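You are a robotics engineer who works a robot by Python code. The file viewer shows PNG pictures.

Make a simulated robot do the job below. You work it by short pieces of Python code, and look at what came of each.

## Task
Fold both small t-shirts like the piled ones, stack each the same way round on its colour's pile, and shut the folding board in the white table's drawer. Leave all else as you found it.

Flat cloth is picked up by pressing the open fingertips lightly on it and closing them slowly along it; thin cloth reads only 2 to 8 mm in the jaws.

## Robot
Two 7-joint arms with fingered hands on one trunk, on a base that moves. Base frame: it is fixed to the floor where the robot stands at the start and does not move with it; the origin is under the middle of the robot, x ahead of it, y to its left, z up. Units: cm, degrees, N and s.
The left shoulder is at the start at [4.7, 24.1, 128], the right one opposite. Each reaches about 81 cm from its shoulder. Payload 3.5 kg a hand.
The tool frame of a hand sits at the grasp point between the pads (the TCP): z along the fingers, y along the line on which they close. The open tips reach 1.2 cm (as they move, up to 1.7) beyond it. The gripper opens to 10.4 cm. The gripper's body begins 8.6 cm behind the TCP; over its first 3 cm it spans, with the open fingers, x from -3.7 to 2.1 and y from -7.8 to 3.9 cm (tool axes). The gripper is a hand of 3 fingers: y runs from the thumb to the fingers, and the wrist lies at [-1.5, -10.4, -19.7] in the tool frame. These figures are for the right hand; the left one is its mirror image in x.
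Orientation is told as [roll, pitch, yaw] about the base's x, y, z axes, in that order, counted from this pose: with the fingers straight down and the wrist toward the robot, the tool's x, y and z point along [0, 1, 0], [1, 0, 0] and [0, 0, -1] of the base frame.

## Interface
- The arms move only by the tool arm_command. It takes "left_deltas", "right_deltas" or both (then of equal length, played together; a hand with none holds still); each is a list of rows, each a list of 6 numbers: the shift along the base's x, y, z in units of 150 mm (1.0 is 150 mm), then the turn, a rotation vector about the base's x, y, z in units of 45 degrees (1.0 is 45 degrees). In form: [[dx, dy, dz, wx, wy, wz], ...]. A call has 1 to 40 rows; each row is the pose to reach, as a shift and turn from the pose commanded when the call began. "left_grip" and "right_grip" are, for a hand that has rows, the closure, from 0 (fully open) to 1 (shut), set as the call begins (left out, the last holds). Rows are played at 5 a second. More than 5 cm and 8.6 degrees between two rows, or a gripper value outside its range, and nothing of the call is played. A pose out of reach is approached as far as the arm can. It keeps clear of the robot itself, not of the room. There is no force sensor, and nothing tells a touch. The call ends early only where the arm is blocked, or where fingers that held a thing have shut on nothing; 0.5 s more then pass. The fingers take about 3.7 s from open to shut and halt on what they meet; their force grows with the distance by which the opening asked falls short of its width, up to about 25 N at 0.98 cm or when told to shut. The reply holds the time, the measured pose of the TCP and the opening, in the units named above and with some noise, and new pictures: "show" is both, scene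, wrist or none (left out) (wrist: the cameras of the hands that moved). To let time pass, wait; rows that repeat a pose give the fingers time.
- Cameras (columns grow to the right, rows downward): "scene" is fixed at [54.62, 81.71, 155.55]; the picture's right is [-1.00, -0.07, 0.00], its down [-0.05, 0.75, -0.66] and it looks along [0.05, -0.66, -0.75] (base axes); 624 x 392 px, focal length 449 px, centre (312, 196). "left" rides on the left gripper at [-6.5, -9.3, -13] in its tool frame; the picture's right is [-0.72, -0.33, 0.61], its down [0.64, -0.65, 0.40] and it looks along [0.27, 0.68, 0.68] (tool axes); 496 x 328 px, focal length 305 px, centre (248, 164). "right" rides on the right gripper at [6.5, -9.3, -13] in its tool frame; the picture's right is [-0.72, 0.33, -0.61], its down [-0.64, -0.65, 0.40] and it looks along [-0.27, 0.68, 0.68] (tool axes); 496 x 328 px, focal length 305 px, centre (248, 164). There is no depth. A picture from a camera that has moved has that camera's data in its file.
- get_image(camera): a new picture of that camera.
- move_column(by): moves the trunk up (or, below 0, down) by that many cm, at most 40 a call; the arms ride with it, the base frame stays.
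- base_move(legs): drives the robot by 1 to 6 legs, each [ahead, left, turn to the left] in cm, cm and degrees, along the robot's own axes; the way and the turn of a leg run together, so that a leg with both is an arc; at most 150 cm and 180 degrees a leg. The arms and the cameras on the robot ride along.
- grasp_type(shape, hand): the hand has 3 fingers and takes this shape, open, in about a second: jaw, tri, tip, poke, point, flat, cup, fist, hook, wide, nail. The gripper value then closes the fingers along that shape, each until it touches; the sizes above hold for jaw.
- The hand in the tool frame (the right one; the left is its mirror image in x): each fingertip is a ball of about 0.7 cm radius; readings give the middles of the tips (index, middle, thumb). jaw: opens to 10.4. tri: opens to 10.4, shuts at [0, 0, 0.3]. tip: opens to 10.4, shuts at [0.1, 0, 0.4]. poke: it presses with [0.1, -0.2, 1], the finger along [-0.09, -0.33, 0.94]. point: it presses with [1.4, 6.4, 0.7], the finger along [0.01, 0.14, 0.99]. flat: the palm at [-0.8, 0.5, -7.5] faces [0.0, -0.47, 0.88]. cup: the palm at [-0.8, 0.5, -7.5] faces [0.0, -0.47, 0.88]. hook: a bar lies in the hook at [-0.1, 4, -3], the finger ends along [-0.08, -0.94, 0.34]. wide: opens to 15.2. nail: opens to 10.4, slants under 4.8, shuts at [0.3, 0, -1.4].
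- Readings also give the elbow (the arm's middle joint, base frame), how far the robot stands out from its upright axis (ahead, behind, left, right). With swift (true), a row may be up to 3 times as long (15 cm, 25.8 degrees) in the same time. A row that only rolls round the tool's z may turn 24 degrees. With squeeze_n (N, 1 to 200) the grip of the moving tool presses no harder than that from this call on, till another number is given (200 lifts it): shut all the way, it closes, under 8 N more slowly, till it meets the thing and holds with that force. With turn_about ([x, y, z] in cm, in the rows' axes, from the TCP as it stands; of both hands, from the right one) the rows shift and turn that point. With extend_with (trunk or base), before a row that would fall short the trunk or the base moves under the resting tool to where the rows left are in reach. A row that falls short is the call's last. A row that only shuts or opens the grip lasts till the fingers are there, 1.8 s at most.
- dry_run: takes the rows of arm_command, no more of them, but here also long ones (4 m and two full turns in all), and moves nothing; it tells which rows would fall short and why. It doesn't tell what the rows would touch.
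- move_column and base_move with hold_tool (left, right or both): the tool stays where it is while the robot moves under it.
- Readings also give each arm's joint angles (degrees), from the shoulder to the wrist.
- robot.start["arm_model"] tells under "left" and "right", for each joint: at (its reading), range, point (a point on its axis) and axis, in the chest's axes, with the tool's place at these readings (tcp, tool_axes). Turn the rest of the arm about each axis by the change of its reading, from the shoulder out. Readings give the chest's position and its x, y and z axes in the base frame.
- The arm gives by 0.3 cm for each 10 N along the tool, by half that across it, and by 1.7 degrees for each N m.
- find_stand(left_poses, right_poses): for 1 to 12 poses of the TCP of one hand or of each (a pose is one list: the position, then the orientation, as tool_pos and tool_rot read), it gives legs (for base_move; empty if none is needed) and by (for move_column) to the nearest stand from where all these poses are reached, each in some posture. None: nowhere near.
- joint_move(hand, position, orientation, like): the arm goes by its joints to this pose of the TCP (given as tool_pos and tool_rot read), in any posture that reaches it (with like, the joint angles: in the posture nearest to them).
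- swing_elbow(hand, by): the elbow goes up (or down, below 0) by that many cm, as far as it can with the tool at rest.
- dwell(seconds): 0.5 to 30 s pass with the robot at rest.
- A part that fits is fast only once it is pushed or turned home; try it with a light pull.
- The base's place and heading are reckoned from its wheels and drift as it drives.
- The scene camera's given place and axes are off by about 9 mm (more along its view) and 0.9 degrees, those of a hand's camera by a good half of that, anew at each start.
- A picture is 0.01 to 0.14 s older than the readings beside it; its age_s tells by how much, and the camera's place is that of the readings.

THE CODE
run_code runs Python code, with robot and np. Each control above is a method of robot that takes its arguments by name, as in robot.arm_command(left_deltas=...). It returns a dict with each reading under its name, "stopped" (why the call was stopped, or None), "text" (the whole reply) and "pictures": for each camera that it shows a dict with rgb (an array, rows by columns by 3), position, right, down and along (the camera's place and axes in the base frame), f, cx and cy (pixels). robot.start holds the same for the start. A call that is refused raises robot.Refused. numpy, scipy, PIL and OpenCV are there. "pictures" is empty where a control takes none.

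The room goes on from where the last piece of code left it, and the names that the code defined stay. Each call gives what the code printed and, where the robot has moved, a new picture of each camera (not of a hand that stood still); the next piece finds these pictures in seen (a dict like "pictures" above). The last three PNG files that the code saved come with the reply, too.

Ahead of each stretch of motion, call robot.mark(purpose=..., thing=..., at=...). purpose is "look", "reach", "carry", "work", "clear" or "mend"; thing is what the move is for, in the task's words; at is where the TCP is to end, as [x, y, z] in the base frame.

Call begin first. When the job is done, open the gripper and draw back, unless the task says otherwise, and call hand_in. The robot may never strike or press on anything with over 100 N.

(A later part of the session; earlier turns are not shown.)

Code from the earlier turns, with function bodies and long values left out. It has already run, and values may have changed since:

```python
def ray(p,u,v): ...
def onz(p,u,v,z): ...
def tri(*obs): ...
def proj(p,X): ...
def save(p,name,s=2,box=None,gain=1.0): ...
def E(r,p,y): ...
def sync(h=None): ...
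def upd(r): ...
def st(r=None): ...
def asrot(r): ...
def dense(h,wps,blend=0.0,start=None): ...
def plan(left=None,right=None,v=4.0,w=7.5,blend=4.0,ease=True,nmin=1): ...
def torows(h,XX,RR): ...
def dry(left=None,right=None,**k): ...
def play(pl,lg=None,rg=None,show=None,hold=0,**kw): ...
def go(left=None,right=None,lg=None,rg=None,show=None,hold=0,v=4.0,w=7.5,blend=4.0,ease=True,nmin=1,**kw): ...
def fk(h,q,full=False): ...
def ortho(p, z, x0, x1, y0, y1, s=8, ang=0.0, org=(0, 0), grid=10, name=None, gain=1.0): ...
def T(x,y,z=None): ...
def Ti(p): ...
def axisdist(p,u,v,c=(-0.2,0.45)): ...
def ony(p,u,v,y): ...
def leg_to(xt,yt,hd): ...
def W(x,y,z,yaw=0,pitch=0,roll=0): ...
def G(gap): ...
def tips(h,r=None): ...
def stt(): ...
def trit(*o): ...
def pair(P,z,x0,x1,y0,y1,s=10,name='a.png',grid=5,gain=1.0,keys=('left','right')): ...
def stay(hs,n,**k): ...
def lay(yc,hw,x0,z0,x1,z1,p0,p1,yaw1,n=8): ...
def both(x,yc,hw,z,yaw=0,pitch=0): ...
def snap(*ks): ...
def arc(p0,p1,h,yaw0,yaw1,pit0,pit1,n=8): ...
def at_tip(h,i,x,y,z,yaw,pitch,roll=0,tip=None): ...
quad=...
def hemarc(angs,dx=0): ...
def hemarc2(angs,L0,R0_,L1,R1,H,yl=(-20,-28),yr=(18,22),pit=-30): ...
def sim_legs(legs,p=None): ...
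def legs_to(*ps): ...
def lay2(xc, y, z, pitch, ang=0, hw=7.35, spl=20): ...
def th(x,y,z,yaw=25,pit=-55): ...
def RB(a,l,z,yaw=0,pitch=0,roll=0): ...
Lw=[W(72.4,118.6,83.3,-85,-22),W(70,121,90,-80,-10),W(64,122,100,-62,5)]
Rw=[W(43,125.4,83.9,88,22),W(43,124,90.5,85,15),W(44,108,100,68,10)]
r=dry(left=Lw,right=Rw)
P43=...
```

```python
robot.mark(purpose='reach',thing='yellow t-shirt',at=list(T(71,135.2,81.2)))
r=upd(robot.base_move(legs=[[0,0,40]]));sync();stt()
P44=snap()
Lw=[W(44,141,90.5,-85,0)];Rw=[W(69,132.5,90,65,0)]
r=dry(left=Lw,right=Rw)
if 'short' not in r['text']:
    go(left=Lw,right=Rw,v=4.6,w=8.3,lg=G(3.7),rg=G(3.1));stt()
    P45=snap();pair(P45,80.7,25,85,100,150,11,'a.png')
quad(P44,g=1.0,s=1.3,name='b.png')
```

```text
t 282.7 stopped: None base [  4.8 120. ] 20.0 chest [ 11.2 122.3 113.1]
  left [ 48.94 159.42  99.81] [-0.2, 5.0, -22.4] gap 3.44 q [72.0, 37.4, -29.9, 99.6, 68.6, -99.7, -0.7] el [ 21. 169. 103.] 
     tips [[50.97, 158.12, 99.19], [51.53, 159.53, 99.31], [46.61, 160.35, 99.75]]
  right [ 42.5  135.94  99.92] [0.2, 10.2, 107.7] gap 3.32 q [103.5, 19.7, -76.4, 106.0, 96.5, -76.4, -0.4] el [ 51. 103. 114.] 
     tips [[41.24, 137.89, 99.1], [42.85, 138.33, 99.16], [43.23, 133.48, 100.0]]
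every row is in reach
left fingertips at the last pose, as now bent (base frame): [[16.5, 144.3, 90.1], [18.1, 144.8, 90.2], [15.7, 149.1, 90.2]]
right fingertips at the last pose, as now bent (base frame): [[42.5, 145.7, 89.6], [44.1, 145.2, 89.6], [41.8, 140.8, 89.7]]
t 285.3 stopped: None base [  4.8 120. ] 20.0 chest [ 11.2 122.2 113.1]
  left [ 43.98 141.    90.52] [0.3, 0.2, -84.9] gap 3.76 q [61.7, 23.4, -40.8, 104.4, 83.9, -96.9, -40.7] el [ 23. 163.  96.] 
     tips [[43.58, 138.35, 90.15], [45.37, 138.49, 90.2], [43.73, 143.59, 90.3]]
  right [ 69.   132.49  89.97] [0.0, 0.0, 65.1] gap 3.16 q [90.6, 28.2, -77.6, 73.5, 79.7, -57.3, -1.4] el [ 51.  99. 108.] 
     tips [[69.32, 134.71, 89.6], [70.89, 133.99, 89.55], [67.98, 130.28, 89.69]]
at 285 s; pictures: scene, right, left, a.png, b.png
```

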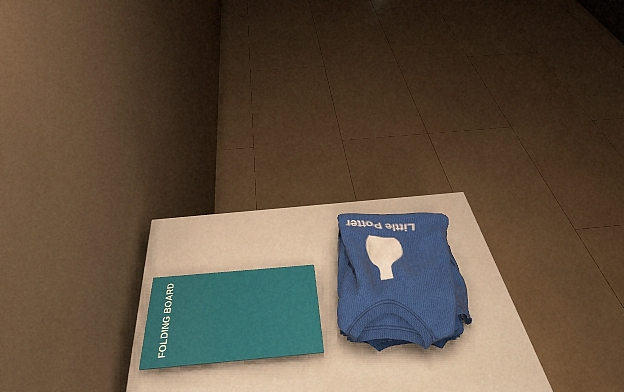

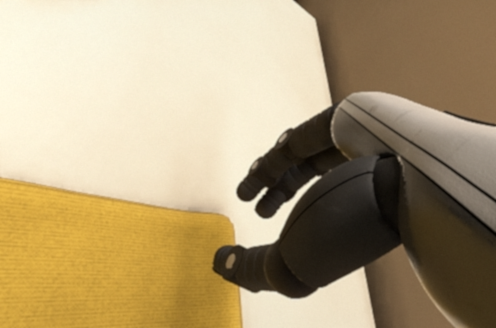

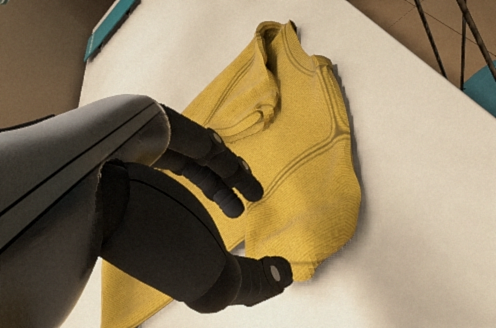

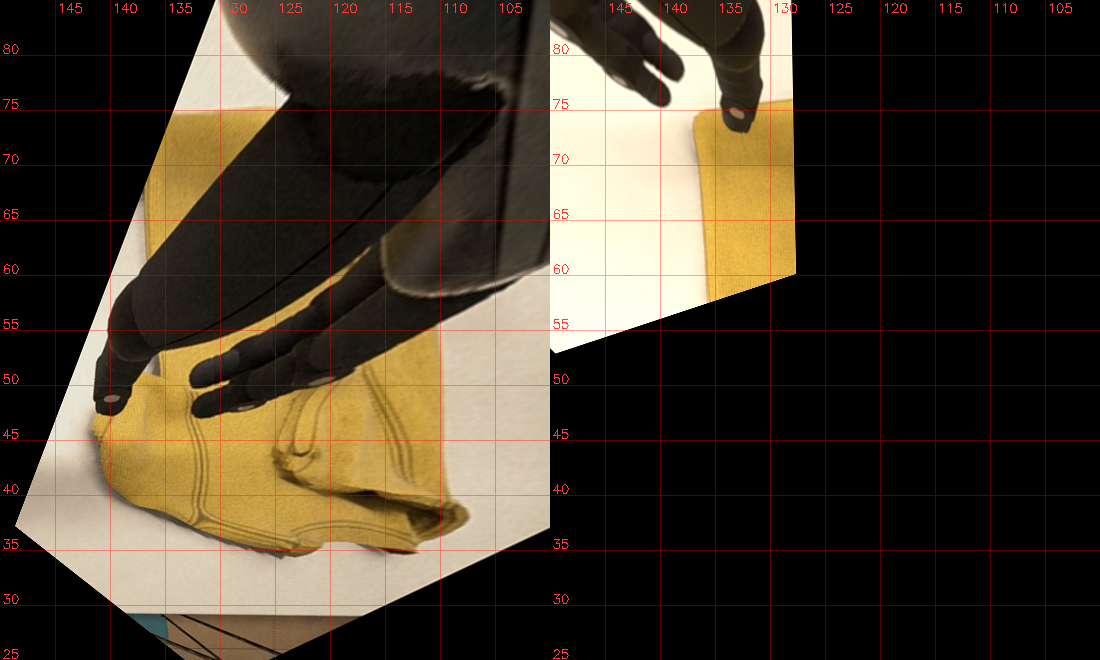

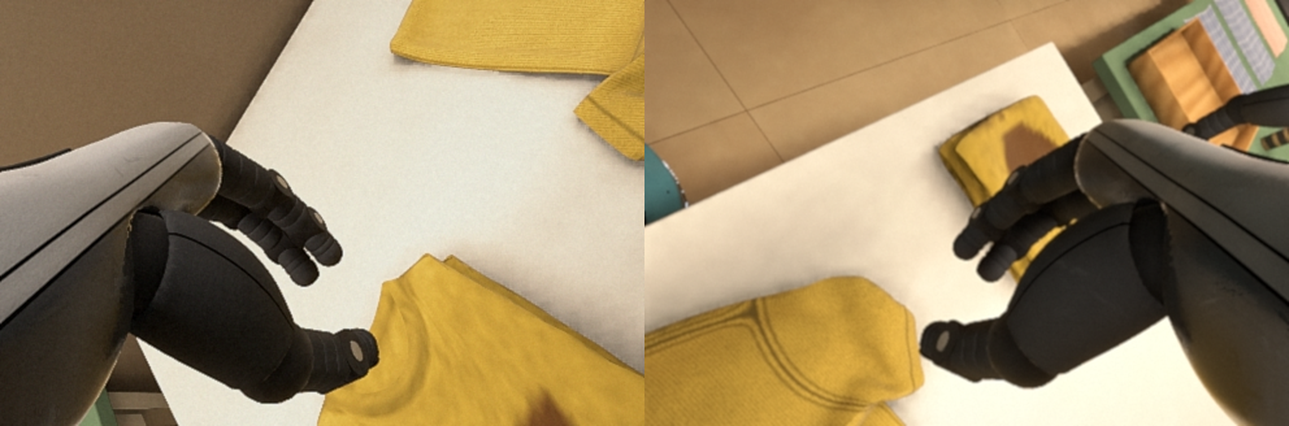

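```python
Lw=[W(44.3,140.0,85,-88,-2),W(44.3,140.0,81.05,-88,-2)];Rw=[W(70.4,135.3,85,80,0),W(70.4,135.5,81.05,80,0)]
r=dry(left=Lw,right=Rw)
if 'short' not in r['text']:
    robot.mark(purpose='reach',thing='yellow t-shirt',at=list(Lw[-1][0]))
    go(left=Lw,right=Rw,v=[3,3,1.3],blend=2.5);stt()
    Pa=snap()
    go(left=[W(44.3,139.0,81.05,-88,-2)],right=[W(70.25,134.7,81.05,80,0)],lg=1,rg=1,nmin=6,ease=False,hold=3);stt()
    Pb=snap();quad(Pa,Pb,g=1.1,s=1.3)
```

```text
every row is in reach
left fingertips at the last pose, as now bent (base frame): [[16.8, 143.2, 80.7], [18.5, 143.5, 80.8], [16.2, 148.4, 80.6]]
right fingertips at the last pose, as now bent (base frame): [[42.6, 148.6, 80.7], [44.3, 148.6, 80.7], [43.3, 144.0, 80.8]]
t 287.2 stopped: None base [  4.8 120. ] 20.0 chest [ 11.1 122.2 113.2]
  left [ 44.32 139.95  81.31] [0.1, -2.0, -87.8] gap 3.76 q [52.9, 22.8, -44.8, 97.0, 79.0, -88.8, -54.4] el [ 21. 162.  93.] 
     tips [[43.83, 137.37, 81.03], [45.48, 137.54, 81.09], [44.2, 142.54, 80.99]]
  right [ 70.37 135.54  81.31] [0.1, 0.1, 80.0] gap 3.2 q [82.8, 13.2, -72.3, 43.4, 90.8, -55.5, -39.5] el [ 50. 106. 104.] 
     tips [[70.11, 137.77, 80.94], [71.8, 137.48, 80.88], [69.95, 133.15, 81.03]]
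t 289.7 stopped: None base [  4.8 120. ] 20.0 chest [ 11.2 122.2 113. ]
  left [ 44.3  138.99  81.37] [0.2, -1.9, -87.8] gap 0.0 q [53.1, 21.9, -45.4, 97.9, 78.3, -88.6, -52.9] el [ 21. 161.  92.] 
     tips [[43.74, 138.71, 81.03], [45.53, 139.17, 81.17], [44.21, 140.01, 80.94]]
  right [ 70.22 134.74  81.37] [0.1, 0.1, 80.0] gap 0.0 q [83.6, 16.0, -75.3, 47.3, 92.8, -54.5, -37.8] el [ 50. 105. 104.] 
     tips [[69.62, 135.01, 80.9], [71.21, 134.55, 81.01], [70.09, 133.87, 80.95]]
at 290 s; pictures: scene, right, left, a.png
```

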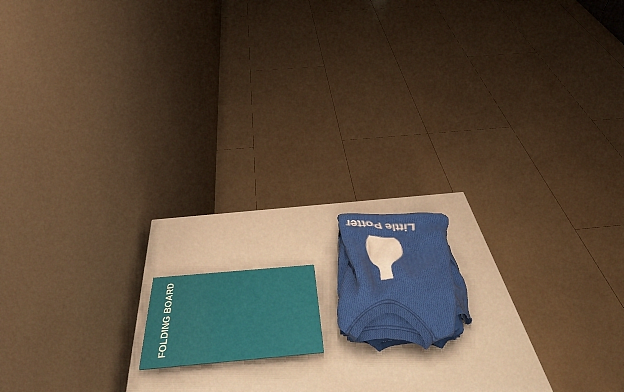

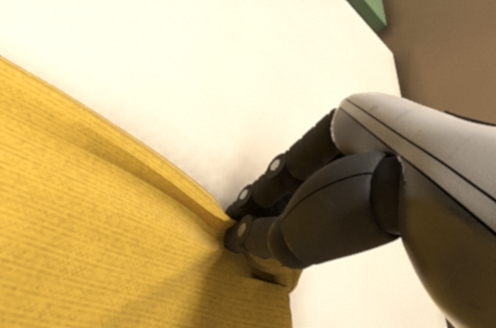

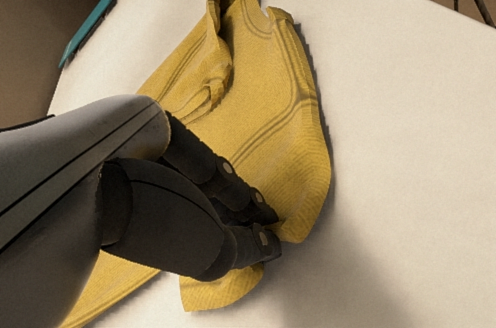

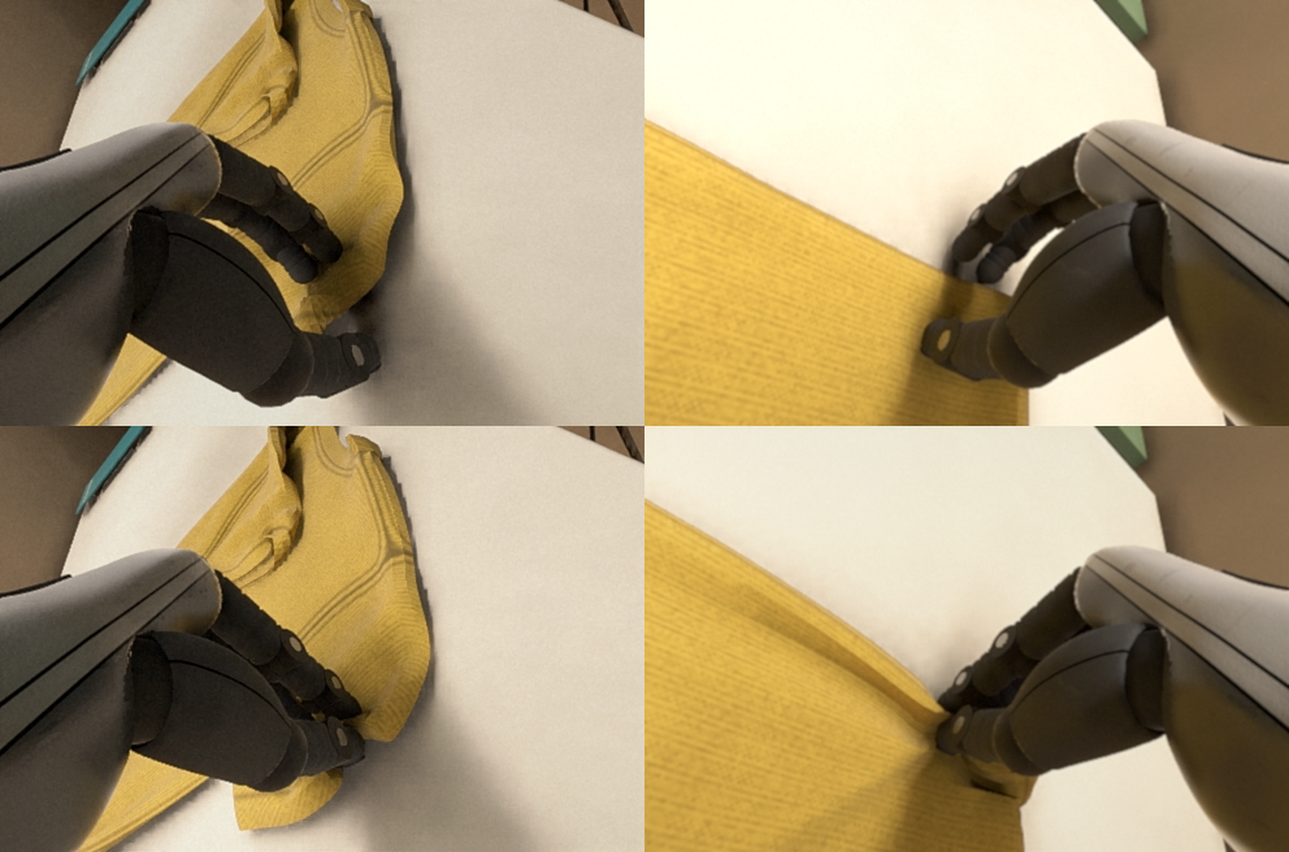

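```python
Lw=arc((44.3,139.0,81.2),(44.5,117.5,84.2),7.6,-88,-88,-2,24);Rw=arc((70.25,134.7,81.2),(71.2,125.3,82.7),3.3,80,86,0,-24)
r=dry(left=Lw,right=Rw)
if 'short' not in r['text']:
    robot.mark(purpose='work',thing='yellow t-shirt',at=list(Lw[-1][0]))
    go(left=Lw,right=Rw,v=2.3,blend=1);stt()
    Pa=snap();pair(Pa,81,25,85,98,145,10,'b.png')
```

```text
every row is in reach
left fingertips at the last pose, as now bent (base frame): [[20.8, 123.5, 83.7], [22.5, 124.2, 84.0], [21.1, 124.8, 84.2]]
right fingertips at the last pose, as now bent (base frame): [[45.3, 136.7, 82.4], [47.0, 136.8, 82.4], [46.1, 136.0, 82.0]]
t 296.4 stopped: None base [  4.8 120. ] 20.0 chest [ 11.2 122.2 113.1]
  left [ 44.52 117.46  84.23] [0.1, 24.0, -87.8] gap 0.0 q [88.1, -15.9, -88.8, 75.9, 80.2, -79.1, -16.7] el [ 34. 145. 106.] 
     tips [[43.84, 117.37, 83.73], [45.74, 117.72, 84.11], [44.42, 118.57, 84.29]]
  right [ 71.24 125.28  82.71] [-0.1, -24.1, 86.0] gap 0.0 q [66.7, 35.3, -54.4, 59.2, 115.5, -53.9, -71.1] el [48. 93. 99.] 
     tips [[70.67, 125.62, 82.3], [72.26, 125.34, 82.38], [71.17, 124.69, 82.01]]
at 296 s; pictures: scene, right, left, b.png
```

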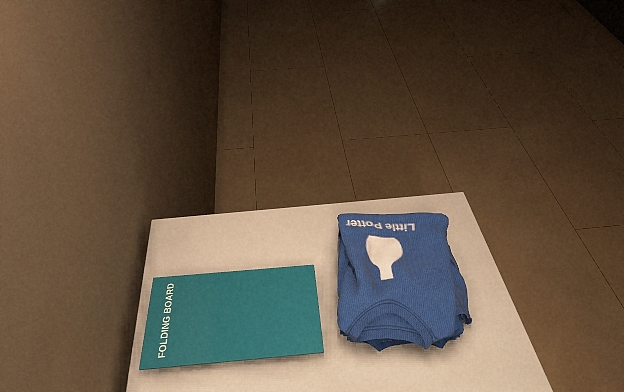

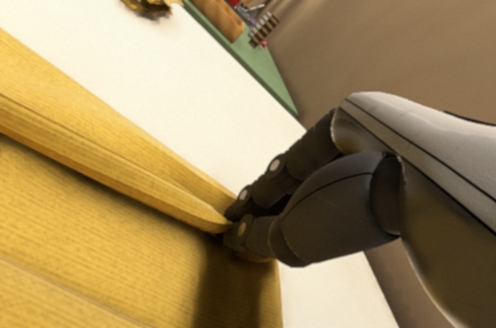

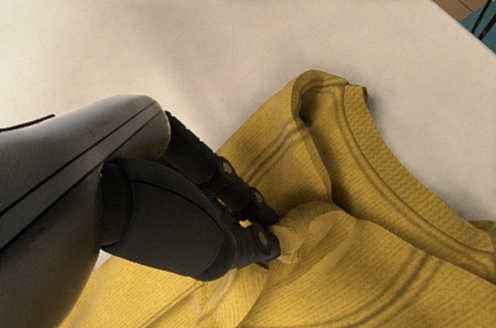

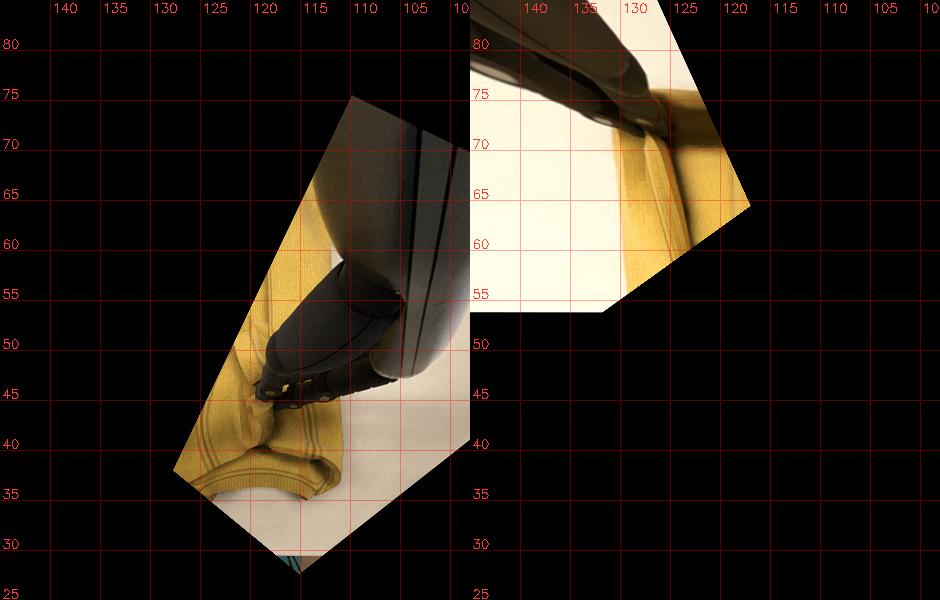

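```python
Lw=[W(44.5,114,84.6,-88,22),W(44.5,115.5,91,-80,14),W(46,132,101,-55,12)];Rw=[W(71.2,120.0,83.3,86,-22),W(69.5,118,90,75,-10),W(63,113,101,50,8)]
R1=[W(71.3,123.8,82.6,86,-24)]
r=dry(left=Lw,right=Rw)
if 'short' not in r['text']:
    go(left=[W(44.5,117.2,84.1,-88,24)],right=R1,v=1.0)
    robot.mark(purpose='clear',thing='yellow t-shirt',at=list(Lw[-1][0]))
    stay(['left','right'],1,lg=G(3.3),rg=G(3.3))
    go(left=Lw,right=Rw,v=[1.5,3,4,4],blend=2);stt()
    P46=snap();pair(P46,81.3,25,85,100,140,13,'a.png')
```

```text
every row is in reach
left fingertips at the last pose, as now bent (base frame): [[19.7, 137.7, 100.5], [20.8, 139.3, 100.8], [19.3, 139.0, 100.8]]
right fingertips at the last pose, as now bent (base frame): [[39.8, 123.2, 100.6], [41.1, 122.4, 100.6], [39.9, 122.2, 100.7]]
t 302.2 stopped: None base [  4.8 120. ] 20.0 chest [ 11.2 122.2 113.1]
  left [ 46.03 131.92 100.98] [0.0, 12.0, -54.9] gap 3.2 q [108.2, 17.7, -79.5, 102.5, 94.4, -76.2, 11.5] el [ 30. 162. 117.] 
     tips [[46.79, 129.72, 100.16], [48.28, 130.76, 100.05], [44.56, 133.94, 101.24]]
  right [ 63.06 112.95 101.02] [-0.1, 7.6, 50.0] gap 3.24 q [96.5, 59.5, -66.0, 106.3, 85.0, -81.5, 15.9] el [ 46.  83. 112.] 
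     tips [[64.08, 115.12, 100.28], [65.31, 113.99, 100.28], [61.53, 111.15, 100.98]]
at 302 s; pictures: scene, right, left, a.png
```

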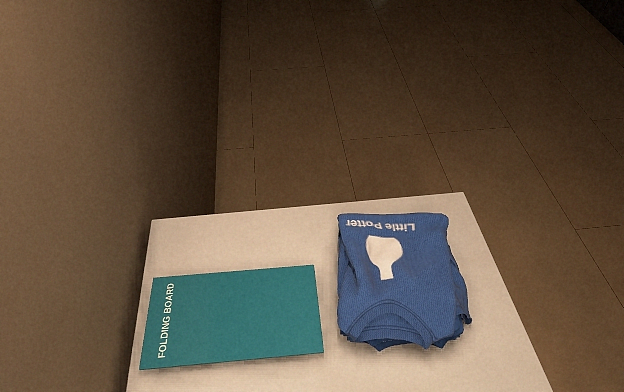

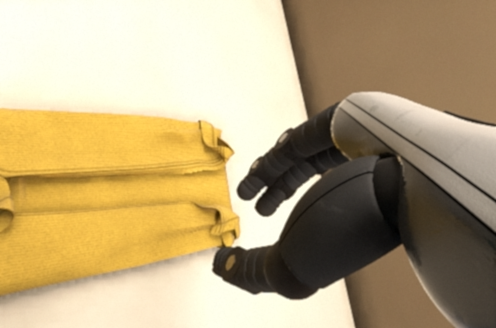

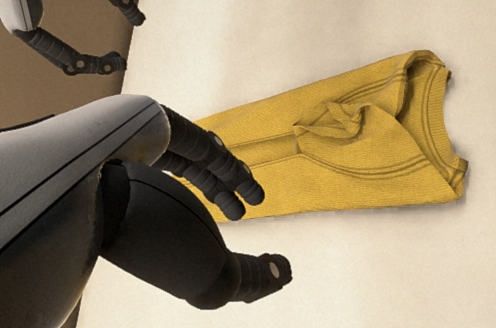

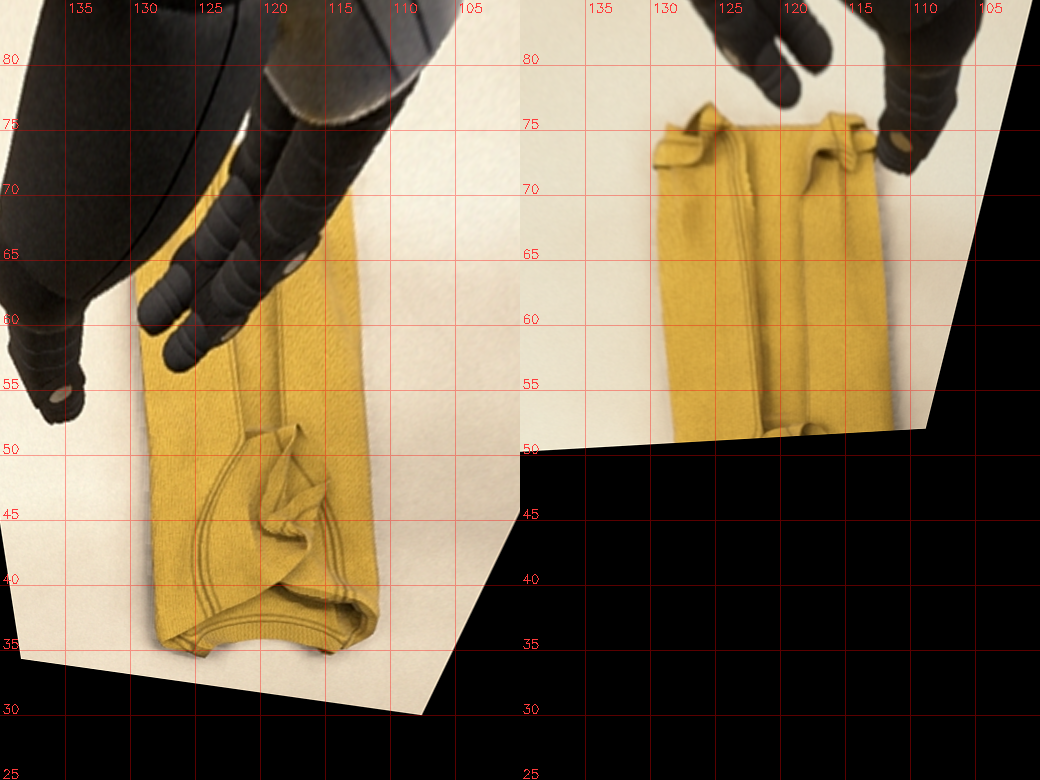

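```python
robot.mark(purpose='reach',thing='yellow t-shirt',at=list(T(74.3,126.6,81.3)))
r=upd(robot.base_move(legs=[[0,0,-20]],hold_tool='both'));sync();stt()
Lw=[W(62,132,95,-35,3),W(72.8,127.5,87.5,-23,0)];Rw=[W(68.5,113.5,95,35,3),W(72.8,114.3,87.5,23,0)]
r=dry(left=Lw,right=Rw)
if 'short' not in r['text']:
    go(left=Lw,right=Rw,v=4.5,w=8,lg=G(3.6),rg=G(3.6));stt()
    P47=snap();pair(P47,81.0,55,85,105,137,18,'a.png')
```

```text
t 305.5 stopped: None base [  4.6 119.8] 0.0 chest [ 11.7 119.8 113. ]
  left [ 46.08 131.92 100.97] [-0.1, 12.1, -55.1] gap 3.2 q [107.3, 46.5, -76.0, 124.0, 93.8, -80.0, 24.3] el [ 36. 164. 116.] 
     tips [[46.83, 129.72, 100.14], [48.33, 130.76, 100.04], [44.62, 133.94, 101.24]]
  right [ 63.05 113.   100.99] [0.1, 8.0, 49.8] gap 3.24 q [100.3, 24.2, -70.1, 81.2, 82.9, -80.3, 6.1] el [ 42.  86. 113.] 
     tips [[64.07, 115.15, 100.23], [65.3, 114.02, 100.23], [61.51, 111.2, 100.97]]
every row is in reach
left fingertips at the last pose, as now bent (base frame): [[49.3, 138.0, 87.1], [49.7, 139.7, 87.1], [44.7, 139.6, 87.2]]
right fingertips at the last pose, as now bent (base frame): [[51.3, 127.9, 87.1], [52.2, 126.5, 87.1], [47.6, 124.8, 87.2]]
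t 307.7 stopped: None base [  4.6 119.8] 0.0 chest [ 11.7 119.8 113. ]
  left [ 72.81 127.49  87.48] [-0.1, 0.3, -22.8] gap 3.36 q [92.4, 19.4, -84.7, 66.5, 64.4, -55.6, 29.4] el [ 43. 151. 108.] 
     tips [[74.74, 125.98, 87.13], [75.53, 127.51, 87.04], [70.47, 128.5, 87.16]]
  right [ 72.82 114.33  87.47] [-0.1, 0.1, 23.0] gap 3.52 q [87.9, 15.5, -76.1, 64.6, 57.5, -60.1, 27.9] el [ 43.  90. 106.] 
     tips [[74.88, 115.83, 87.01], [75.51, 114.27, 87.03], [70.42, 113.36, 87.13]]
at 308 s; pictures: scene, right, left, a.png
```

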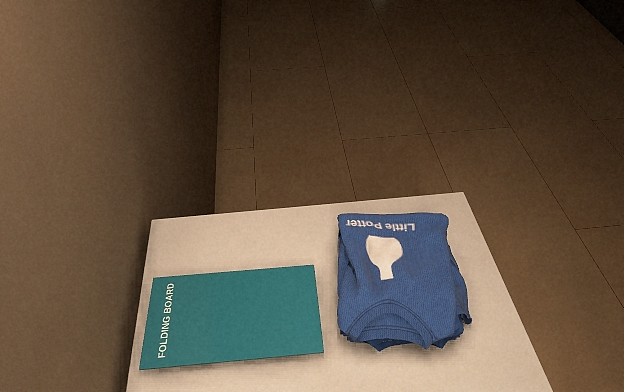

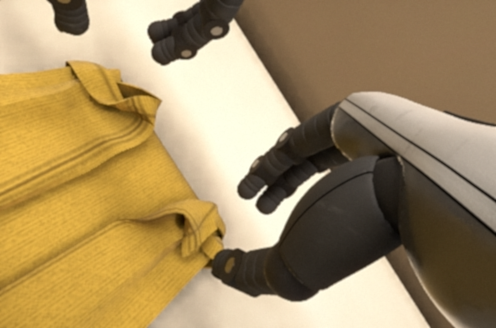

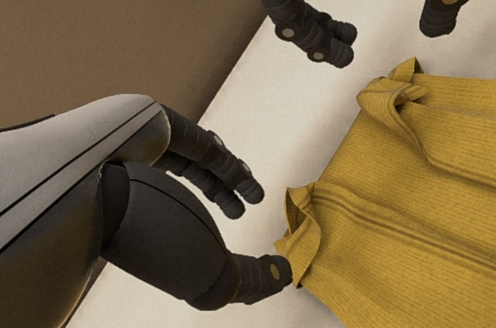

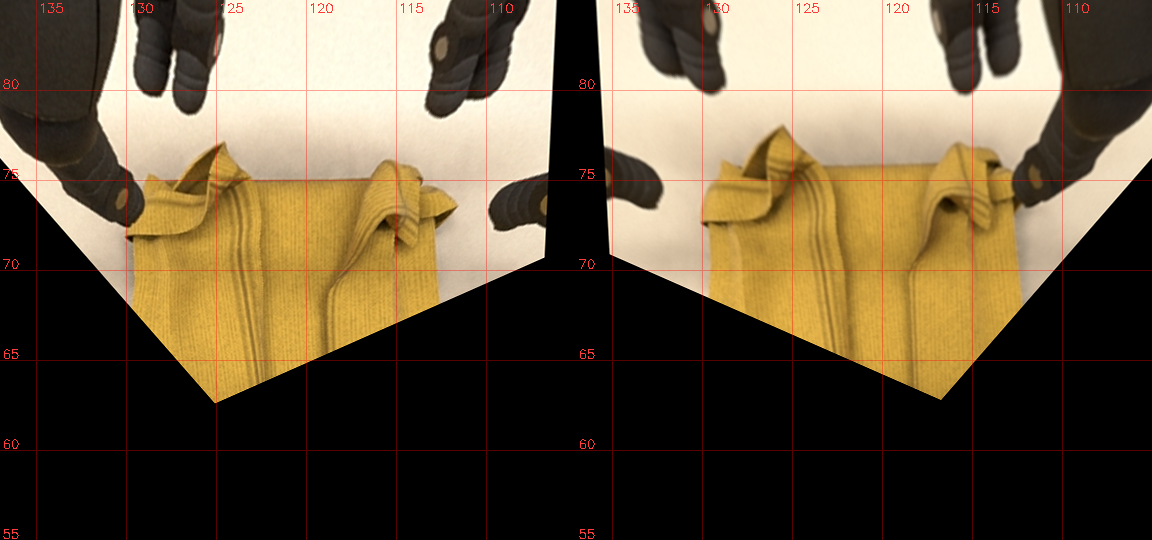

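```python
Lw=[W(74.5,126.7,84.8,-23,0),W(74.5,126.6,81.05,-23,0)];Rw=[W(74.5,115.1,84.8,23,0),W(74.5,115.2,81.05,23,0)]
r=dry(left=Lw,right=Rw)
if 'short' not in r['text']:
    go(left=Lw,right=Rw,v=[3,2.5,1.3],blend=2);stt()
    Pa=snap()
    go(left=[W(73.4,127.05,81.05,-23,0)],right=[W(73.4,114.75,81.05,23,0)],lg=1,rg=1,nmin=6,ease=False,hold=3);stt()
    Pb=snap();quad(Pa,Pb,g=1.1,s=1.3)
```

```text
every row is in reach
left fingertips at the last pose, as now bent (base frame): [[51.2, 137.4, 80.7], [51.6, 139.1, 80.7], [46.4, 139.1, 80.8]]
right fingertips at the last pose, as now bent (base frame): [[52.9, 129.2, 80.7], [53.8, 127.8, 80.7], [49.0, 125.9, 80.8]]
t 309.3 stopped: None base [  4.6 119.8] 0.0 chest [ 11.5 119.8 113. ]
  left [ 74.5  126.58  81.59] [0.0, 0.2, -22.9] gap 3.44 q [86.7, 12.5, -84.7, 52.6, 63.6, -48.3, 23.2] el [ 43. 148. 105.] 
     tips [[76.43, 125.07, 81.24], [77.22, 126.59, 81.15], [72.16, 127.6, 81.27]]
  right [ 74.45 115.24  81.49] [-0.1, 0.0, 23.1] gap 3.56 q [84.0, 8.8, -78.4, 50.1, 57.9, -50.8, 22.4] el [ 43.  94. 104.] 
     tips [[76.5, 116.75, 81.04], [77.13, 115.19, 81.05], [72.09, 114.26, 81.17]]
t 311.6 stopped: None base [  4.6 119.8] 0.0 chest [ 11.5 119.8 113. ]
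  left [ 73.31 126.95  81.54] [0.0, 0.0, -22.9] gap 0.0 q [86.3, 15.8, -85.1, 59.1, 61.1, -49.2, 27.4] el [ 42. 149. 105.] 
     tips [[73.19, 126.27, 81.08], [73.96, 127.96, 81.17], [72.55, 127.42, 81.23]]
  right [ 73.37 114.83  81.52] [-0.2, -0.2, 23.1] gap 0.0 q [83.3, 12.0, -78.7, 56.7, 55.8, -52.1, 26.1] el [ 42.  92. 104.] 
     tips [[73.25, 115.32, 81.07], [73.94, 114.18, 81.06], [72.13, 114.34, 81.21]]
at 312 s; pictures: scene, right, left, a.png
```

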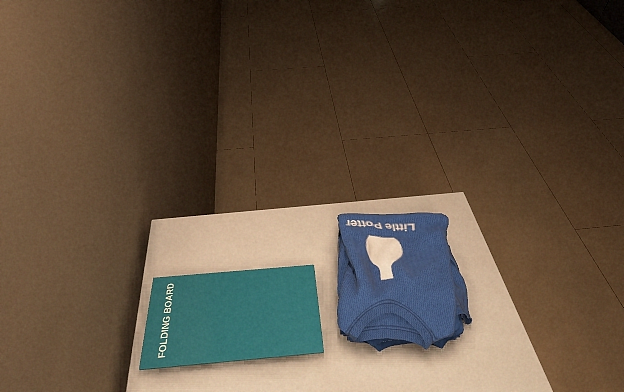

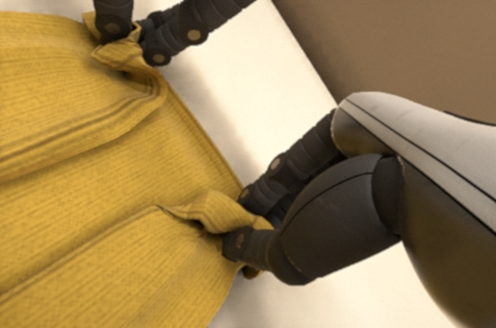

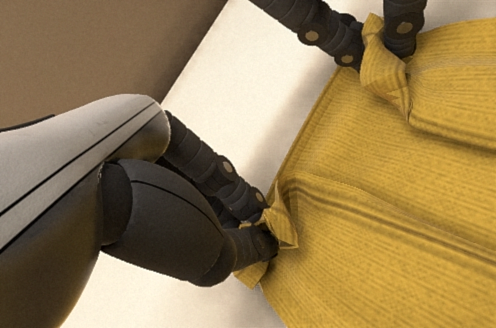

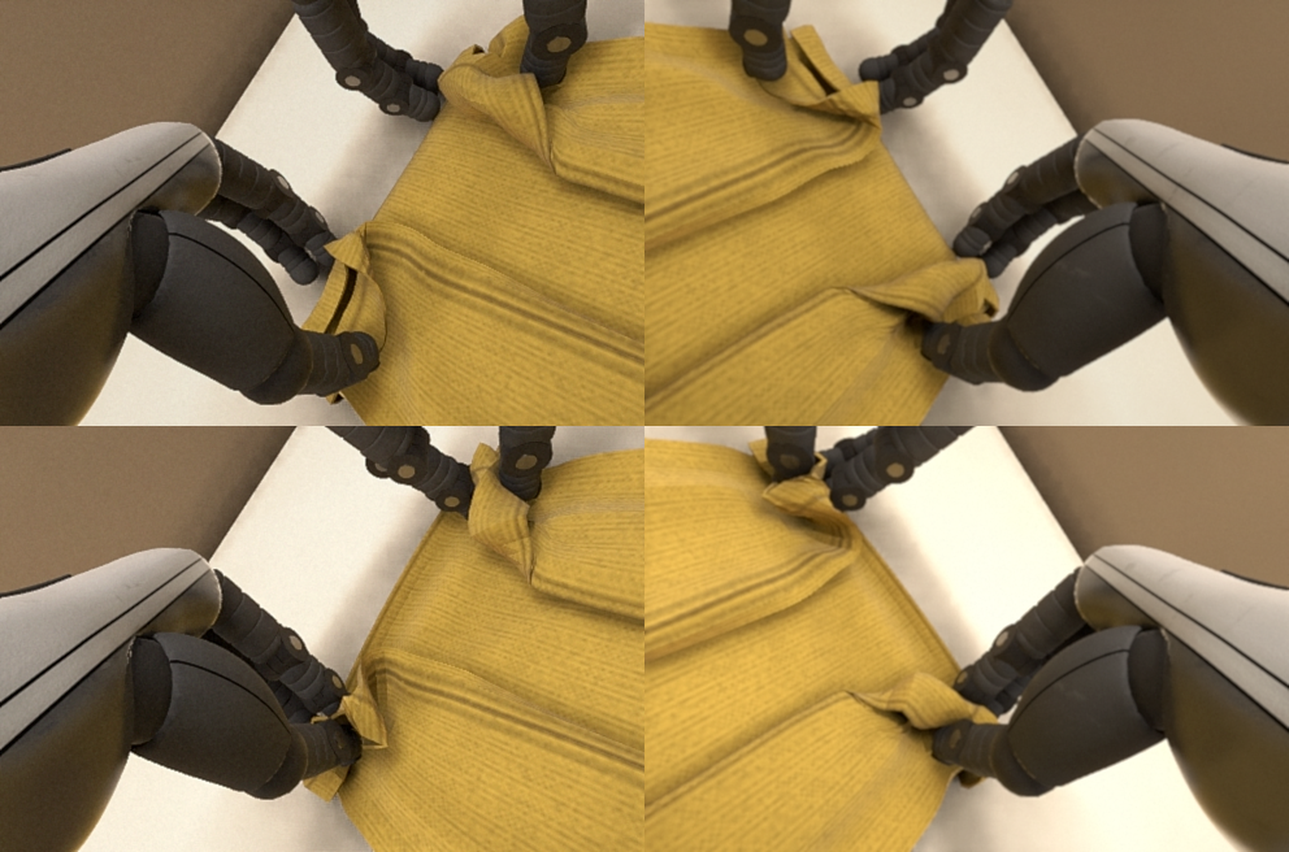

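```python
A=((73.4,127.05,81.4),(73.4,114.75,81.4),(39.3,125.8,83.9),(39.3,113.2,83.9),15.8)
Lw,Rw=hemarc2([12,25,38,50,62],*A,yl=(-23,-24),yr=(23,26))
r=dry(left=Lw,right=Rw)
if 'short' not in r['text']:
    robot.mark(purpose='work',thing='yellow t-shirt',at=list(T(39.3,125.8,83.9)))
    go(left=Lw,right=Rw,v=2.5,blend=2);stt()
    Pa=snap();quad(Pa,g=1.1,s=1.3)
```

```text
every row is in reach
left fingertips at the last pose, as now bent (base frame): [[39.0, 136.0, 95.7], [39.4, 137.4, 95.7], [38.2, 137.0, 95.6]]
right fingertips at the last pose, as now bent (base frame): [[41.1, 125.2, 95.6], [42.2, 123.9, 95.6], [40.3, 123.8, 95.5]]
t 316.0 stopped: None base [  4.6 119.8] 0.0 chest [ 11.7 119.8 113. ]
  left [ 64.32 126.76  96.07] [0.1, -10.1, -23.2] gap 0.0 q [97.0, 34.4, -82.5, 104.8, 51.4, -64.5, 53.4] el [ 40. 159. 111.] 
     tips [[64.18, 126.02, 95.71], [64.82, 127.38, 95.71], [63.62, 127.2, 95.61]]
  right [ 64.38 114.35  96.03] [-0.1, -9.9, 23.7] gap 0.0 q [90.3, 30.7, -74.0, 103.2, 48.5, -69.9, 49.3] el [ 41.  83. 108.] 
     tips [[64.19, 115.04, 95.64], [65.18, 113.34, 95.63], [63.22, 113.87, 95.5]]
at 316 s; pictures: scene, right, left, a.png
```

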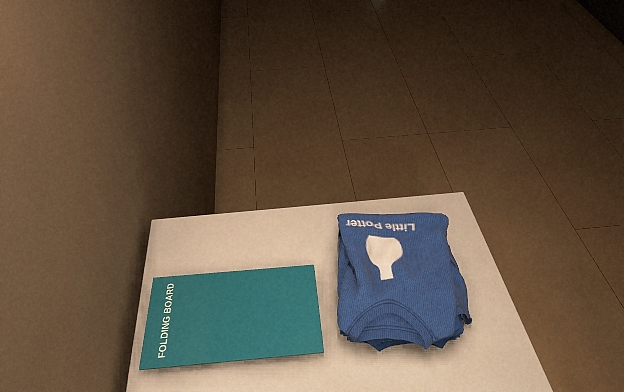

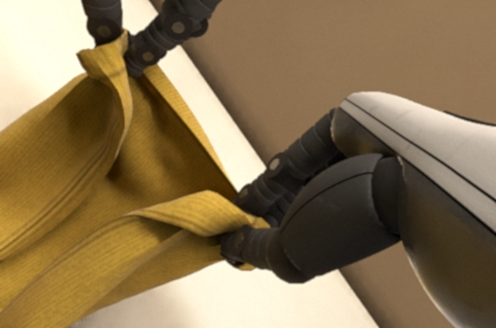

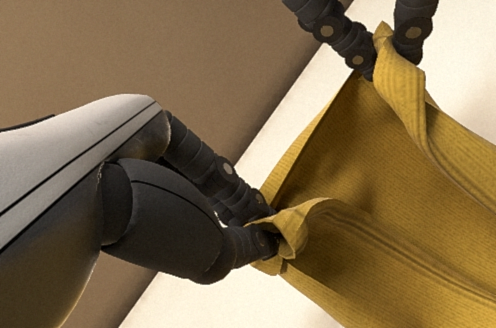

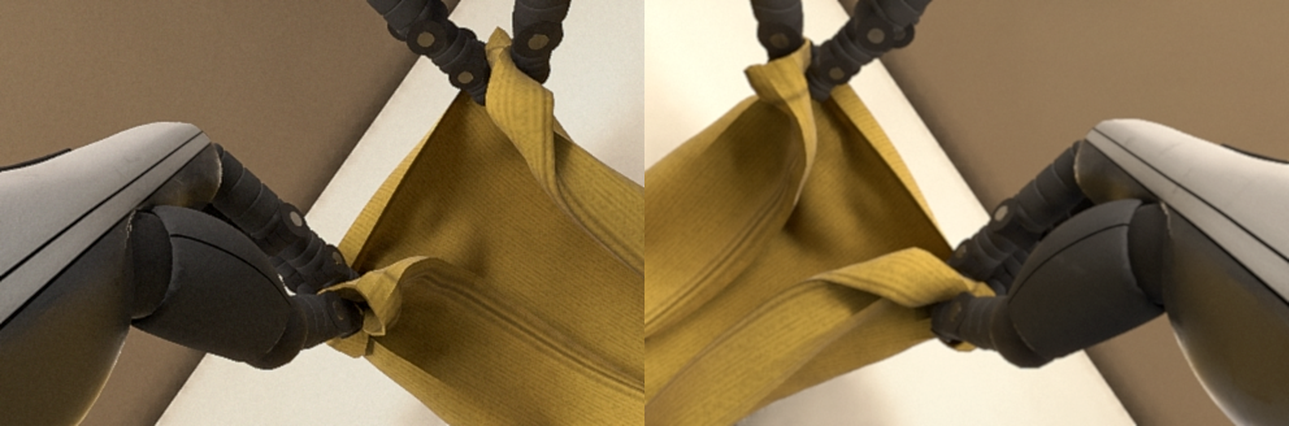

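```python
r=upd(robot.base_move(legs=[[-18,-0.8,0]]));sync();stt()
Lw=[W(43,125.8,93,-24,-27),W(40.4,125.8,88.5,-24,-40),W(39.3,125.8,83.9,-24,-50)];Rw=[W(43,113.3,93,24,-27),W(40.5,113.2,88.5,24,-40),W(39.5,113.2,83.9,24,-50)]
r=dry(left=Lw,right=Rw)
if 'short' not in r['text']:
    go(left=Lw[:2],right=Rw[:2],v=2.2,blend=2);stt()
    Pa=snap();quad(Pa,g=1.1,s=1.3)
```

```text
t 318.0 stopped: None base [-13.2 119.1] 0.2 chest [ -6.1 119.  113. ]
  left [ 46.52 125.82  96.06] [0.1, -10.1, -23.3] gap 0.0 q [97.0, 34.3, -82.5, 104.7, 51.5, -64.6, 53.4] el [ 22. 158. 111.] 
     tips [[46.39, 125.09, 95.7], [47.03, 126.45, 95.7], [45.83, 126.27, 95.6]]
  right [ 46.54 113.4   96.07] [0.2, -10.3, 23.6] gap 0.0 q [90.1, 31.1, -73.9, 103.7, 48.2, -69.5, 49.6] el [ 23.  82. 108.] 
     tips [[46.35, 114.09, 95.68], [47.34, 112.4, 95.67], [45.38, 112.93, 95.53]]
every row is in reach
left fingertips at the last pose, as now bent (base frame): [[14.8, 130.3, 83.7], [15.2, 131.6, 83.8], [14.3, 131.2, 83.0]]
right fingertips at the last pose, as now bent (base frame): [[17.1, 119.5, 83.7], [18.3, 118.0, 83.8], [16.6, 118.3, 82.6]]
t 320.6 stopped: None base [-13.2 119.1] 0.2 chest [ -6.1 119.  113. ]
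  left [ 40.46 125.88  88.5 ] [-0.3, -39.9, -23.9] gap 0.0 q [66.2, 45.7, -84.9, 126.0, -17.2, -56.2, 83.9] el [ 15. 163. 100.] 
     tips [[40.46, 125.08, 88.28], [41.08, 126.51, 88.26], [40.08, 126.19, 87.7]]
  right [ 40.45 113.22  88.5 ] [-0.2, -40.0, 24.1] gap 0.0 q [59.7, 42.5, -77.7, 125.3, -16.2, -56.4, 77.0] el [14. 77. 97.] 
     tips [[40.41, 113.98, 88.21], [41.39, 112.28, 88.32], [39.69, 112.91, 87.41]]
at 321 s; pictures: scene, right, left, a.png
```

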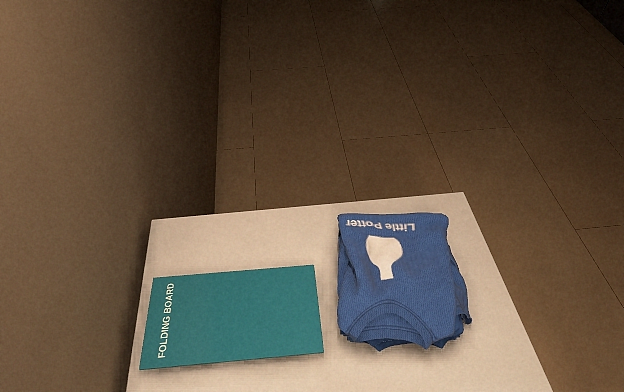

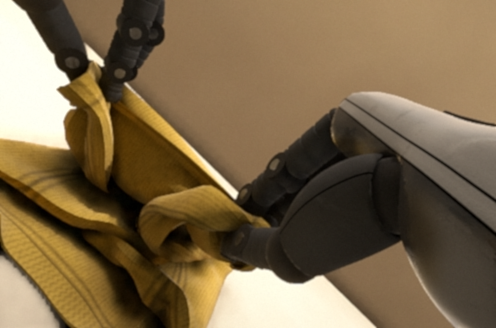

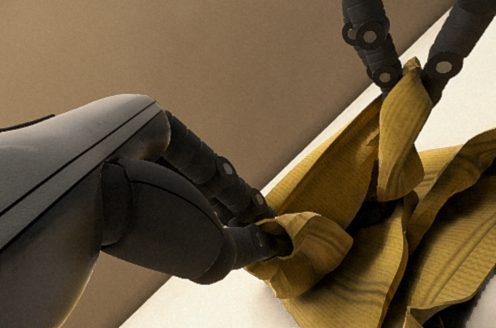

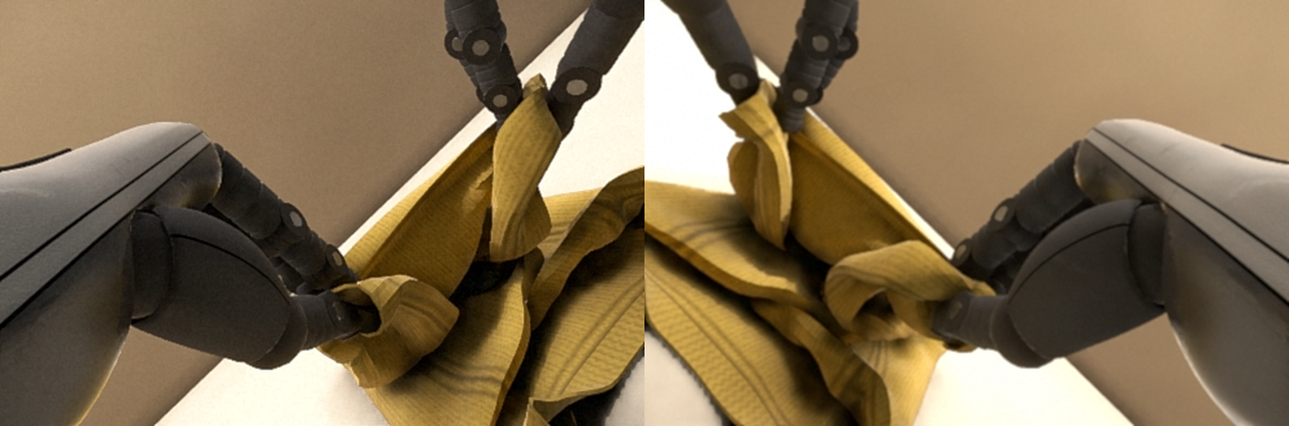

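```python
pair(Pa,81.0,28,60,104,136,18,'a.png',gain=1.3)
print(trit((Pa['left'],300,297),(Pa['right'],107,190)),trit((Pa['left'],383,200),(Pa['right'],160,258)))
```

```text
(array([ 54.54, 127.06,  76.54]), [0.48, 0.48]) (array([ 47.13, 116.33,  80.25]), [0.1, 0.1])
at 321 s; pictures: a.png
```

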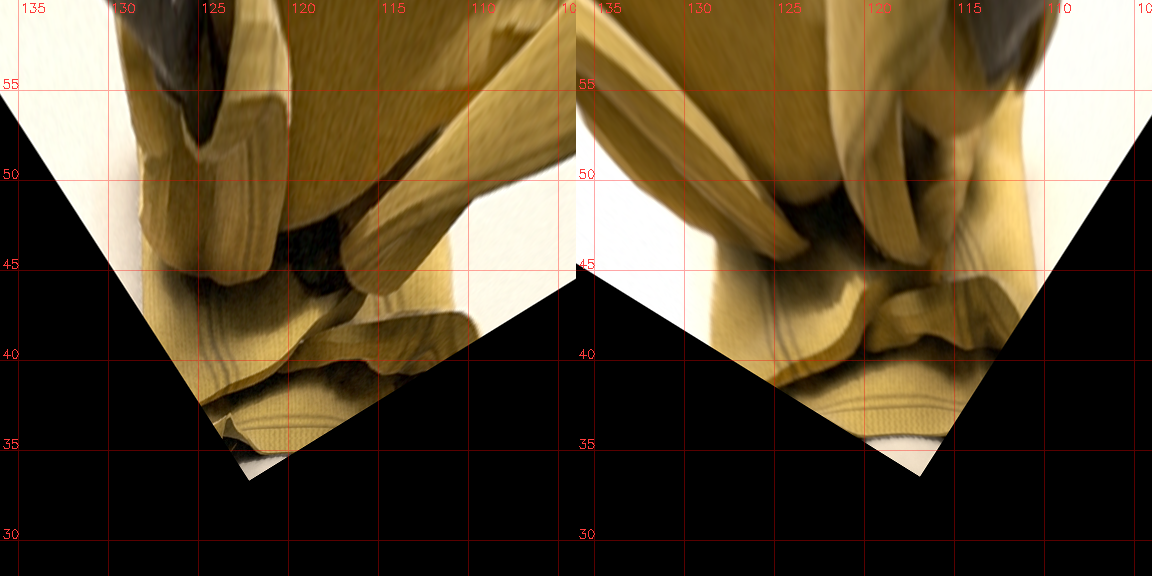

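```python
Lw=[W(38.8,125.9,83.9,-24,-50)];Rw=[W(39.0,113.2,83.9,24,-50)]
Lc=[W(35.0,126.9,84.1,-24,-50),W(35,127.8,88.3,-24,-28),W(42,129,96,-25,8)];Rc=[W(35.2,112.2,84.1,24,-50),W(35.2,111.3,88.3,24,-28),W(42,110,96,25,8)]
r=dry(left=Lw+Lc,right=Rw+Rc)
if 'short' not in r['text']:
    go(left=Lw,right=Rw,v=1.8,blend=2);stt()
    Pa=snap()
    robot.mark(purpose='clear',thing='yellow t-shirt',at=list(Lc[-1][0]))
    stay(['left','right'],1,lg=G(2.4),rg=G(2.4))
    go(left=Lc,right=Rc,v=[1.5,3,4,4],w=8,blend=2);stt()
    P48=snap();pair(P48,82.0,28,62,104,136,18,'a.png',gain=1.0);quad(Pa,g=1.1,s=1.3,name='b.png')
```

```text
every row is in reach
left fingertips at the last pose, as now bent (base frame): [[16.5, 134.0, 95.6], [16.9, 135.5, 95.6], [15.8, 135.0, 95.8]]
right fingertips at the last pose, as now bent (base frame): [[19.9, 116.6, 95.6], [21.1, 115.2, 95.5], [19.1, 115.2, 95.9]]
t 322.7 stopped: None base [-13.2 119.1] 0.2 chest [ -6.1 119.  113. ]
  left [ 38.8  125.98  83.91] [-0.2, -49.9, -23.8] gap 0.0 q [52.0, 44.8, -85.4, 119.3, -48.3, -52.8, 99.0] el [ 11. 162.  95.] 
     tips [[38.83, 125.17, 83.74], [39.51, 126.44, 83.73], [38.55, 126.23, 83.04]]
  right [ 39.06 113.21  83.96] [0.2, -50.0, 23.8] gap 0.0 q [44.4, 41.3, -75.9, 118.1, -47.3, -48.7, 92.1] el [10. 77. 92.] 
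     tips [[39.07, 113.99, 83.73], [40.02, 112.28, 83.86], [38.48, 112.99, 82.74]]
t 327.1 stopped: None base [-13.2 119.1] 0.2 chest [ -6.2 119.  113. ]
  left [ 42.04 129.03  96.02] [0.1, 8.0, -25.0] gap 2.36 q [98.2, 34.1, -77.6, 101.2, 70.2, -79.2, 41.7] el [ 22. 158. 112.] 
     tips [[43.47, 127.82, 95.42], [44.18, 129.24, 95.38], [40.18, 129.98, 96.03]]
  right [ 42.06 109.95  96.04] [-0.2, 8.0, 25.0] gap 2.48 q [92.1, 30.6, -69.5, 100.3, 65.5, -85.0, 40.3] el [ 23.  82. 109.] 
     tips [[43.45, 111.23, 95.4], [44.19, 109.8, 95.32], [40.39, 109.13, 96.02]]
at 327 s; pictures: scene, right, left, a.png, b.png
```

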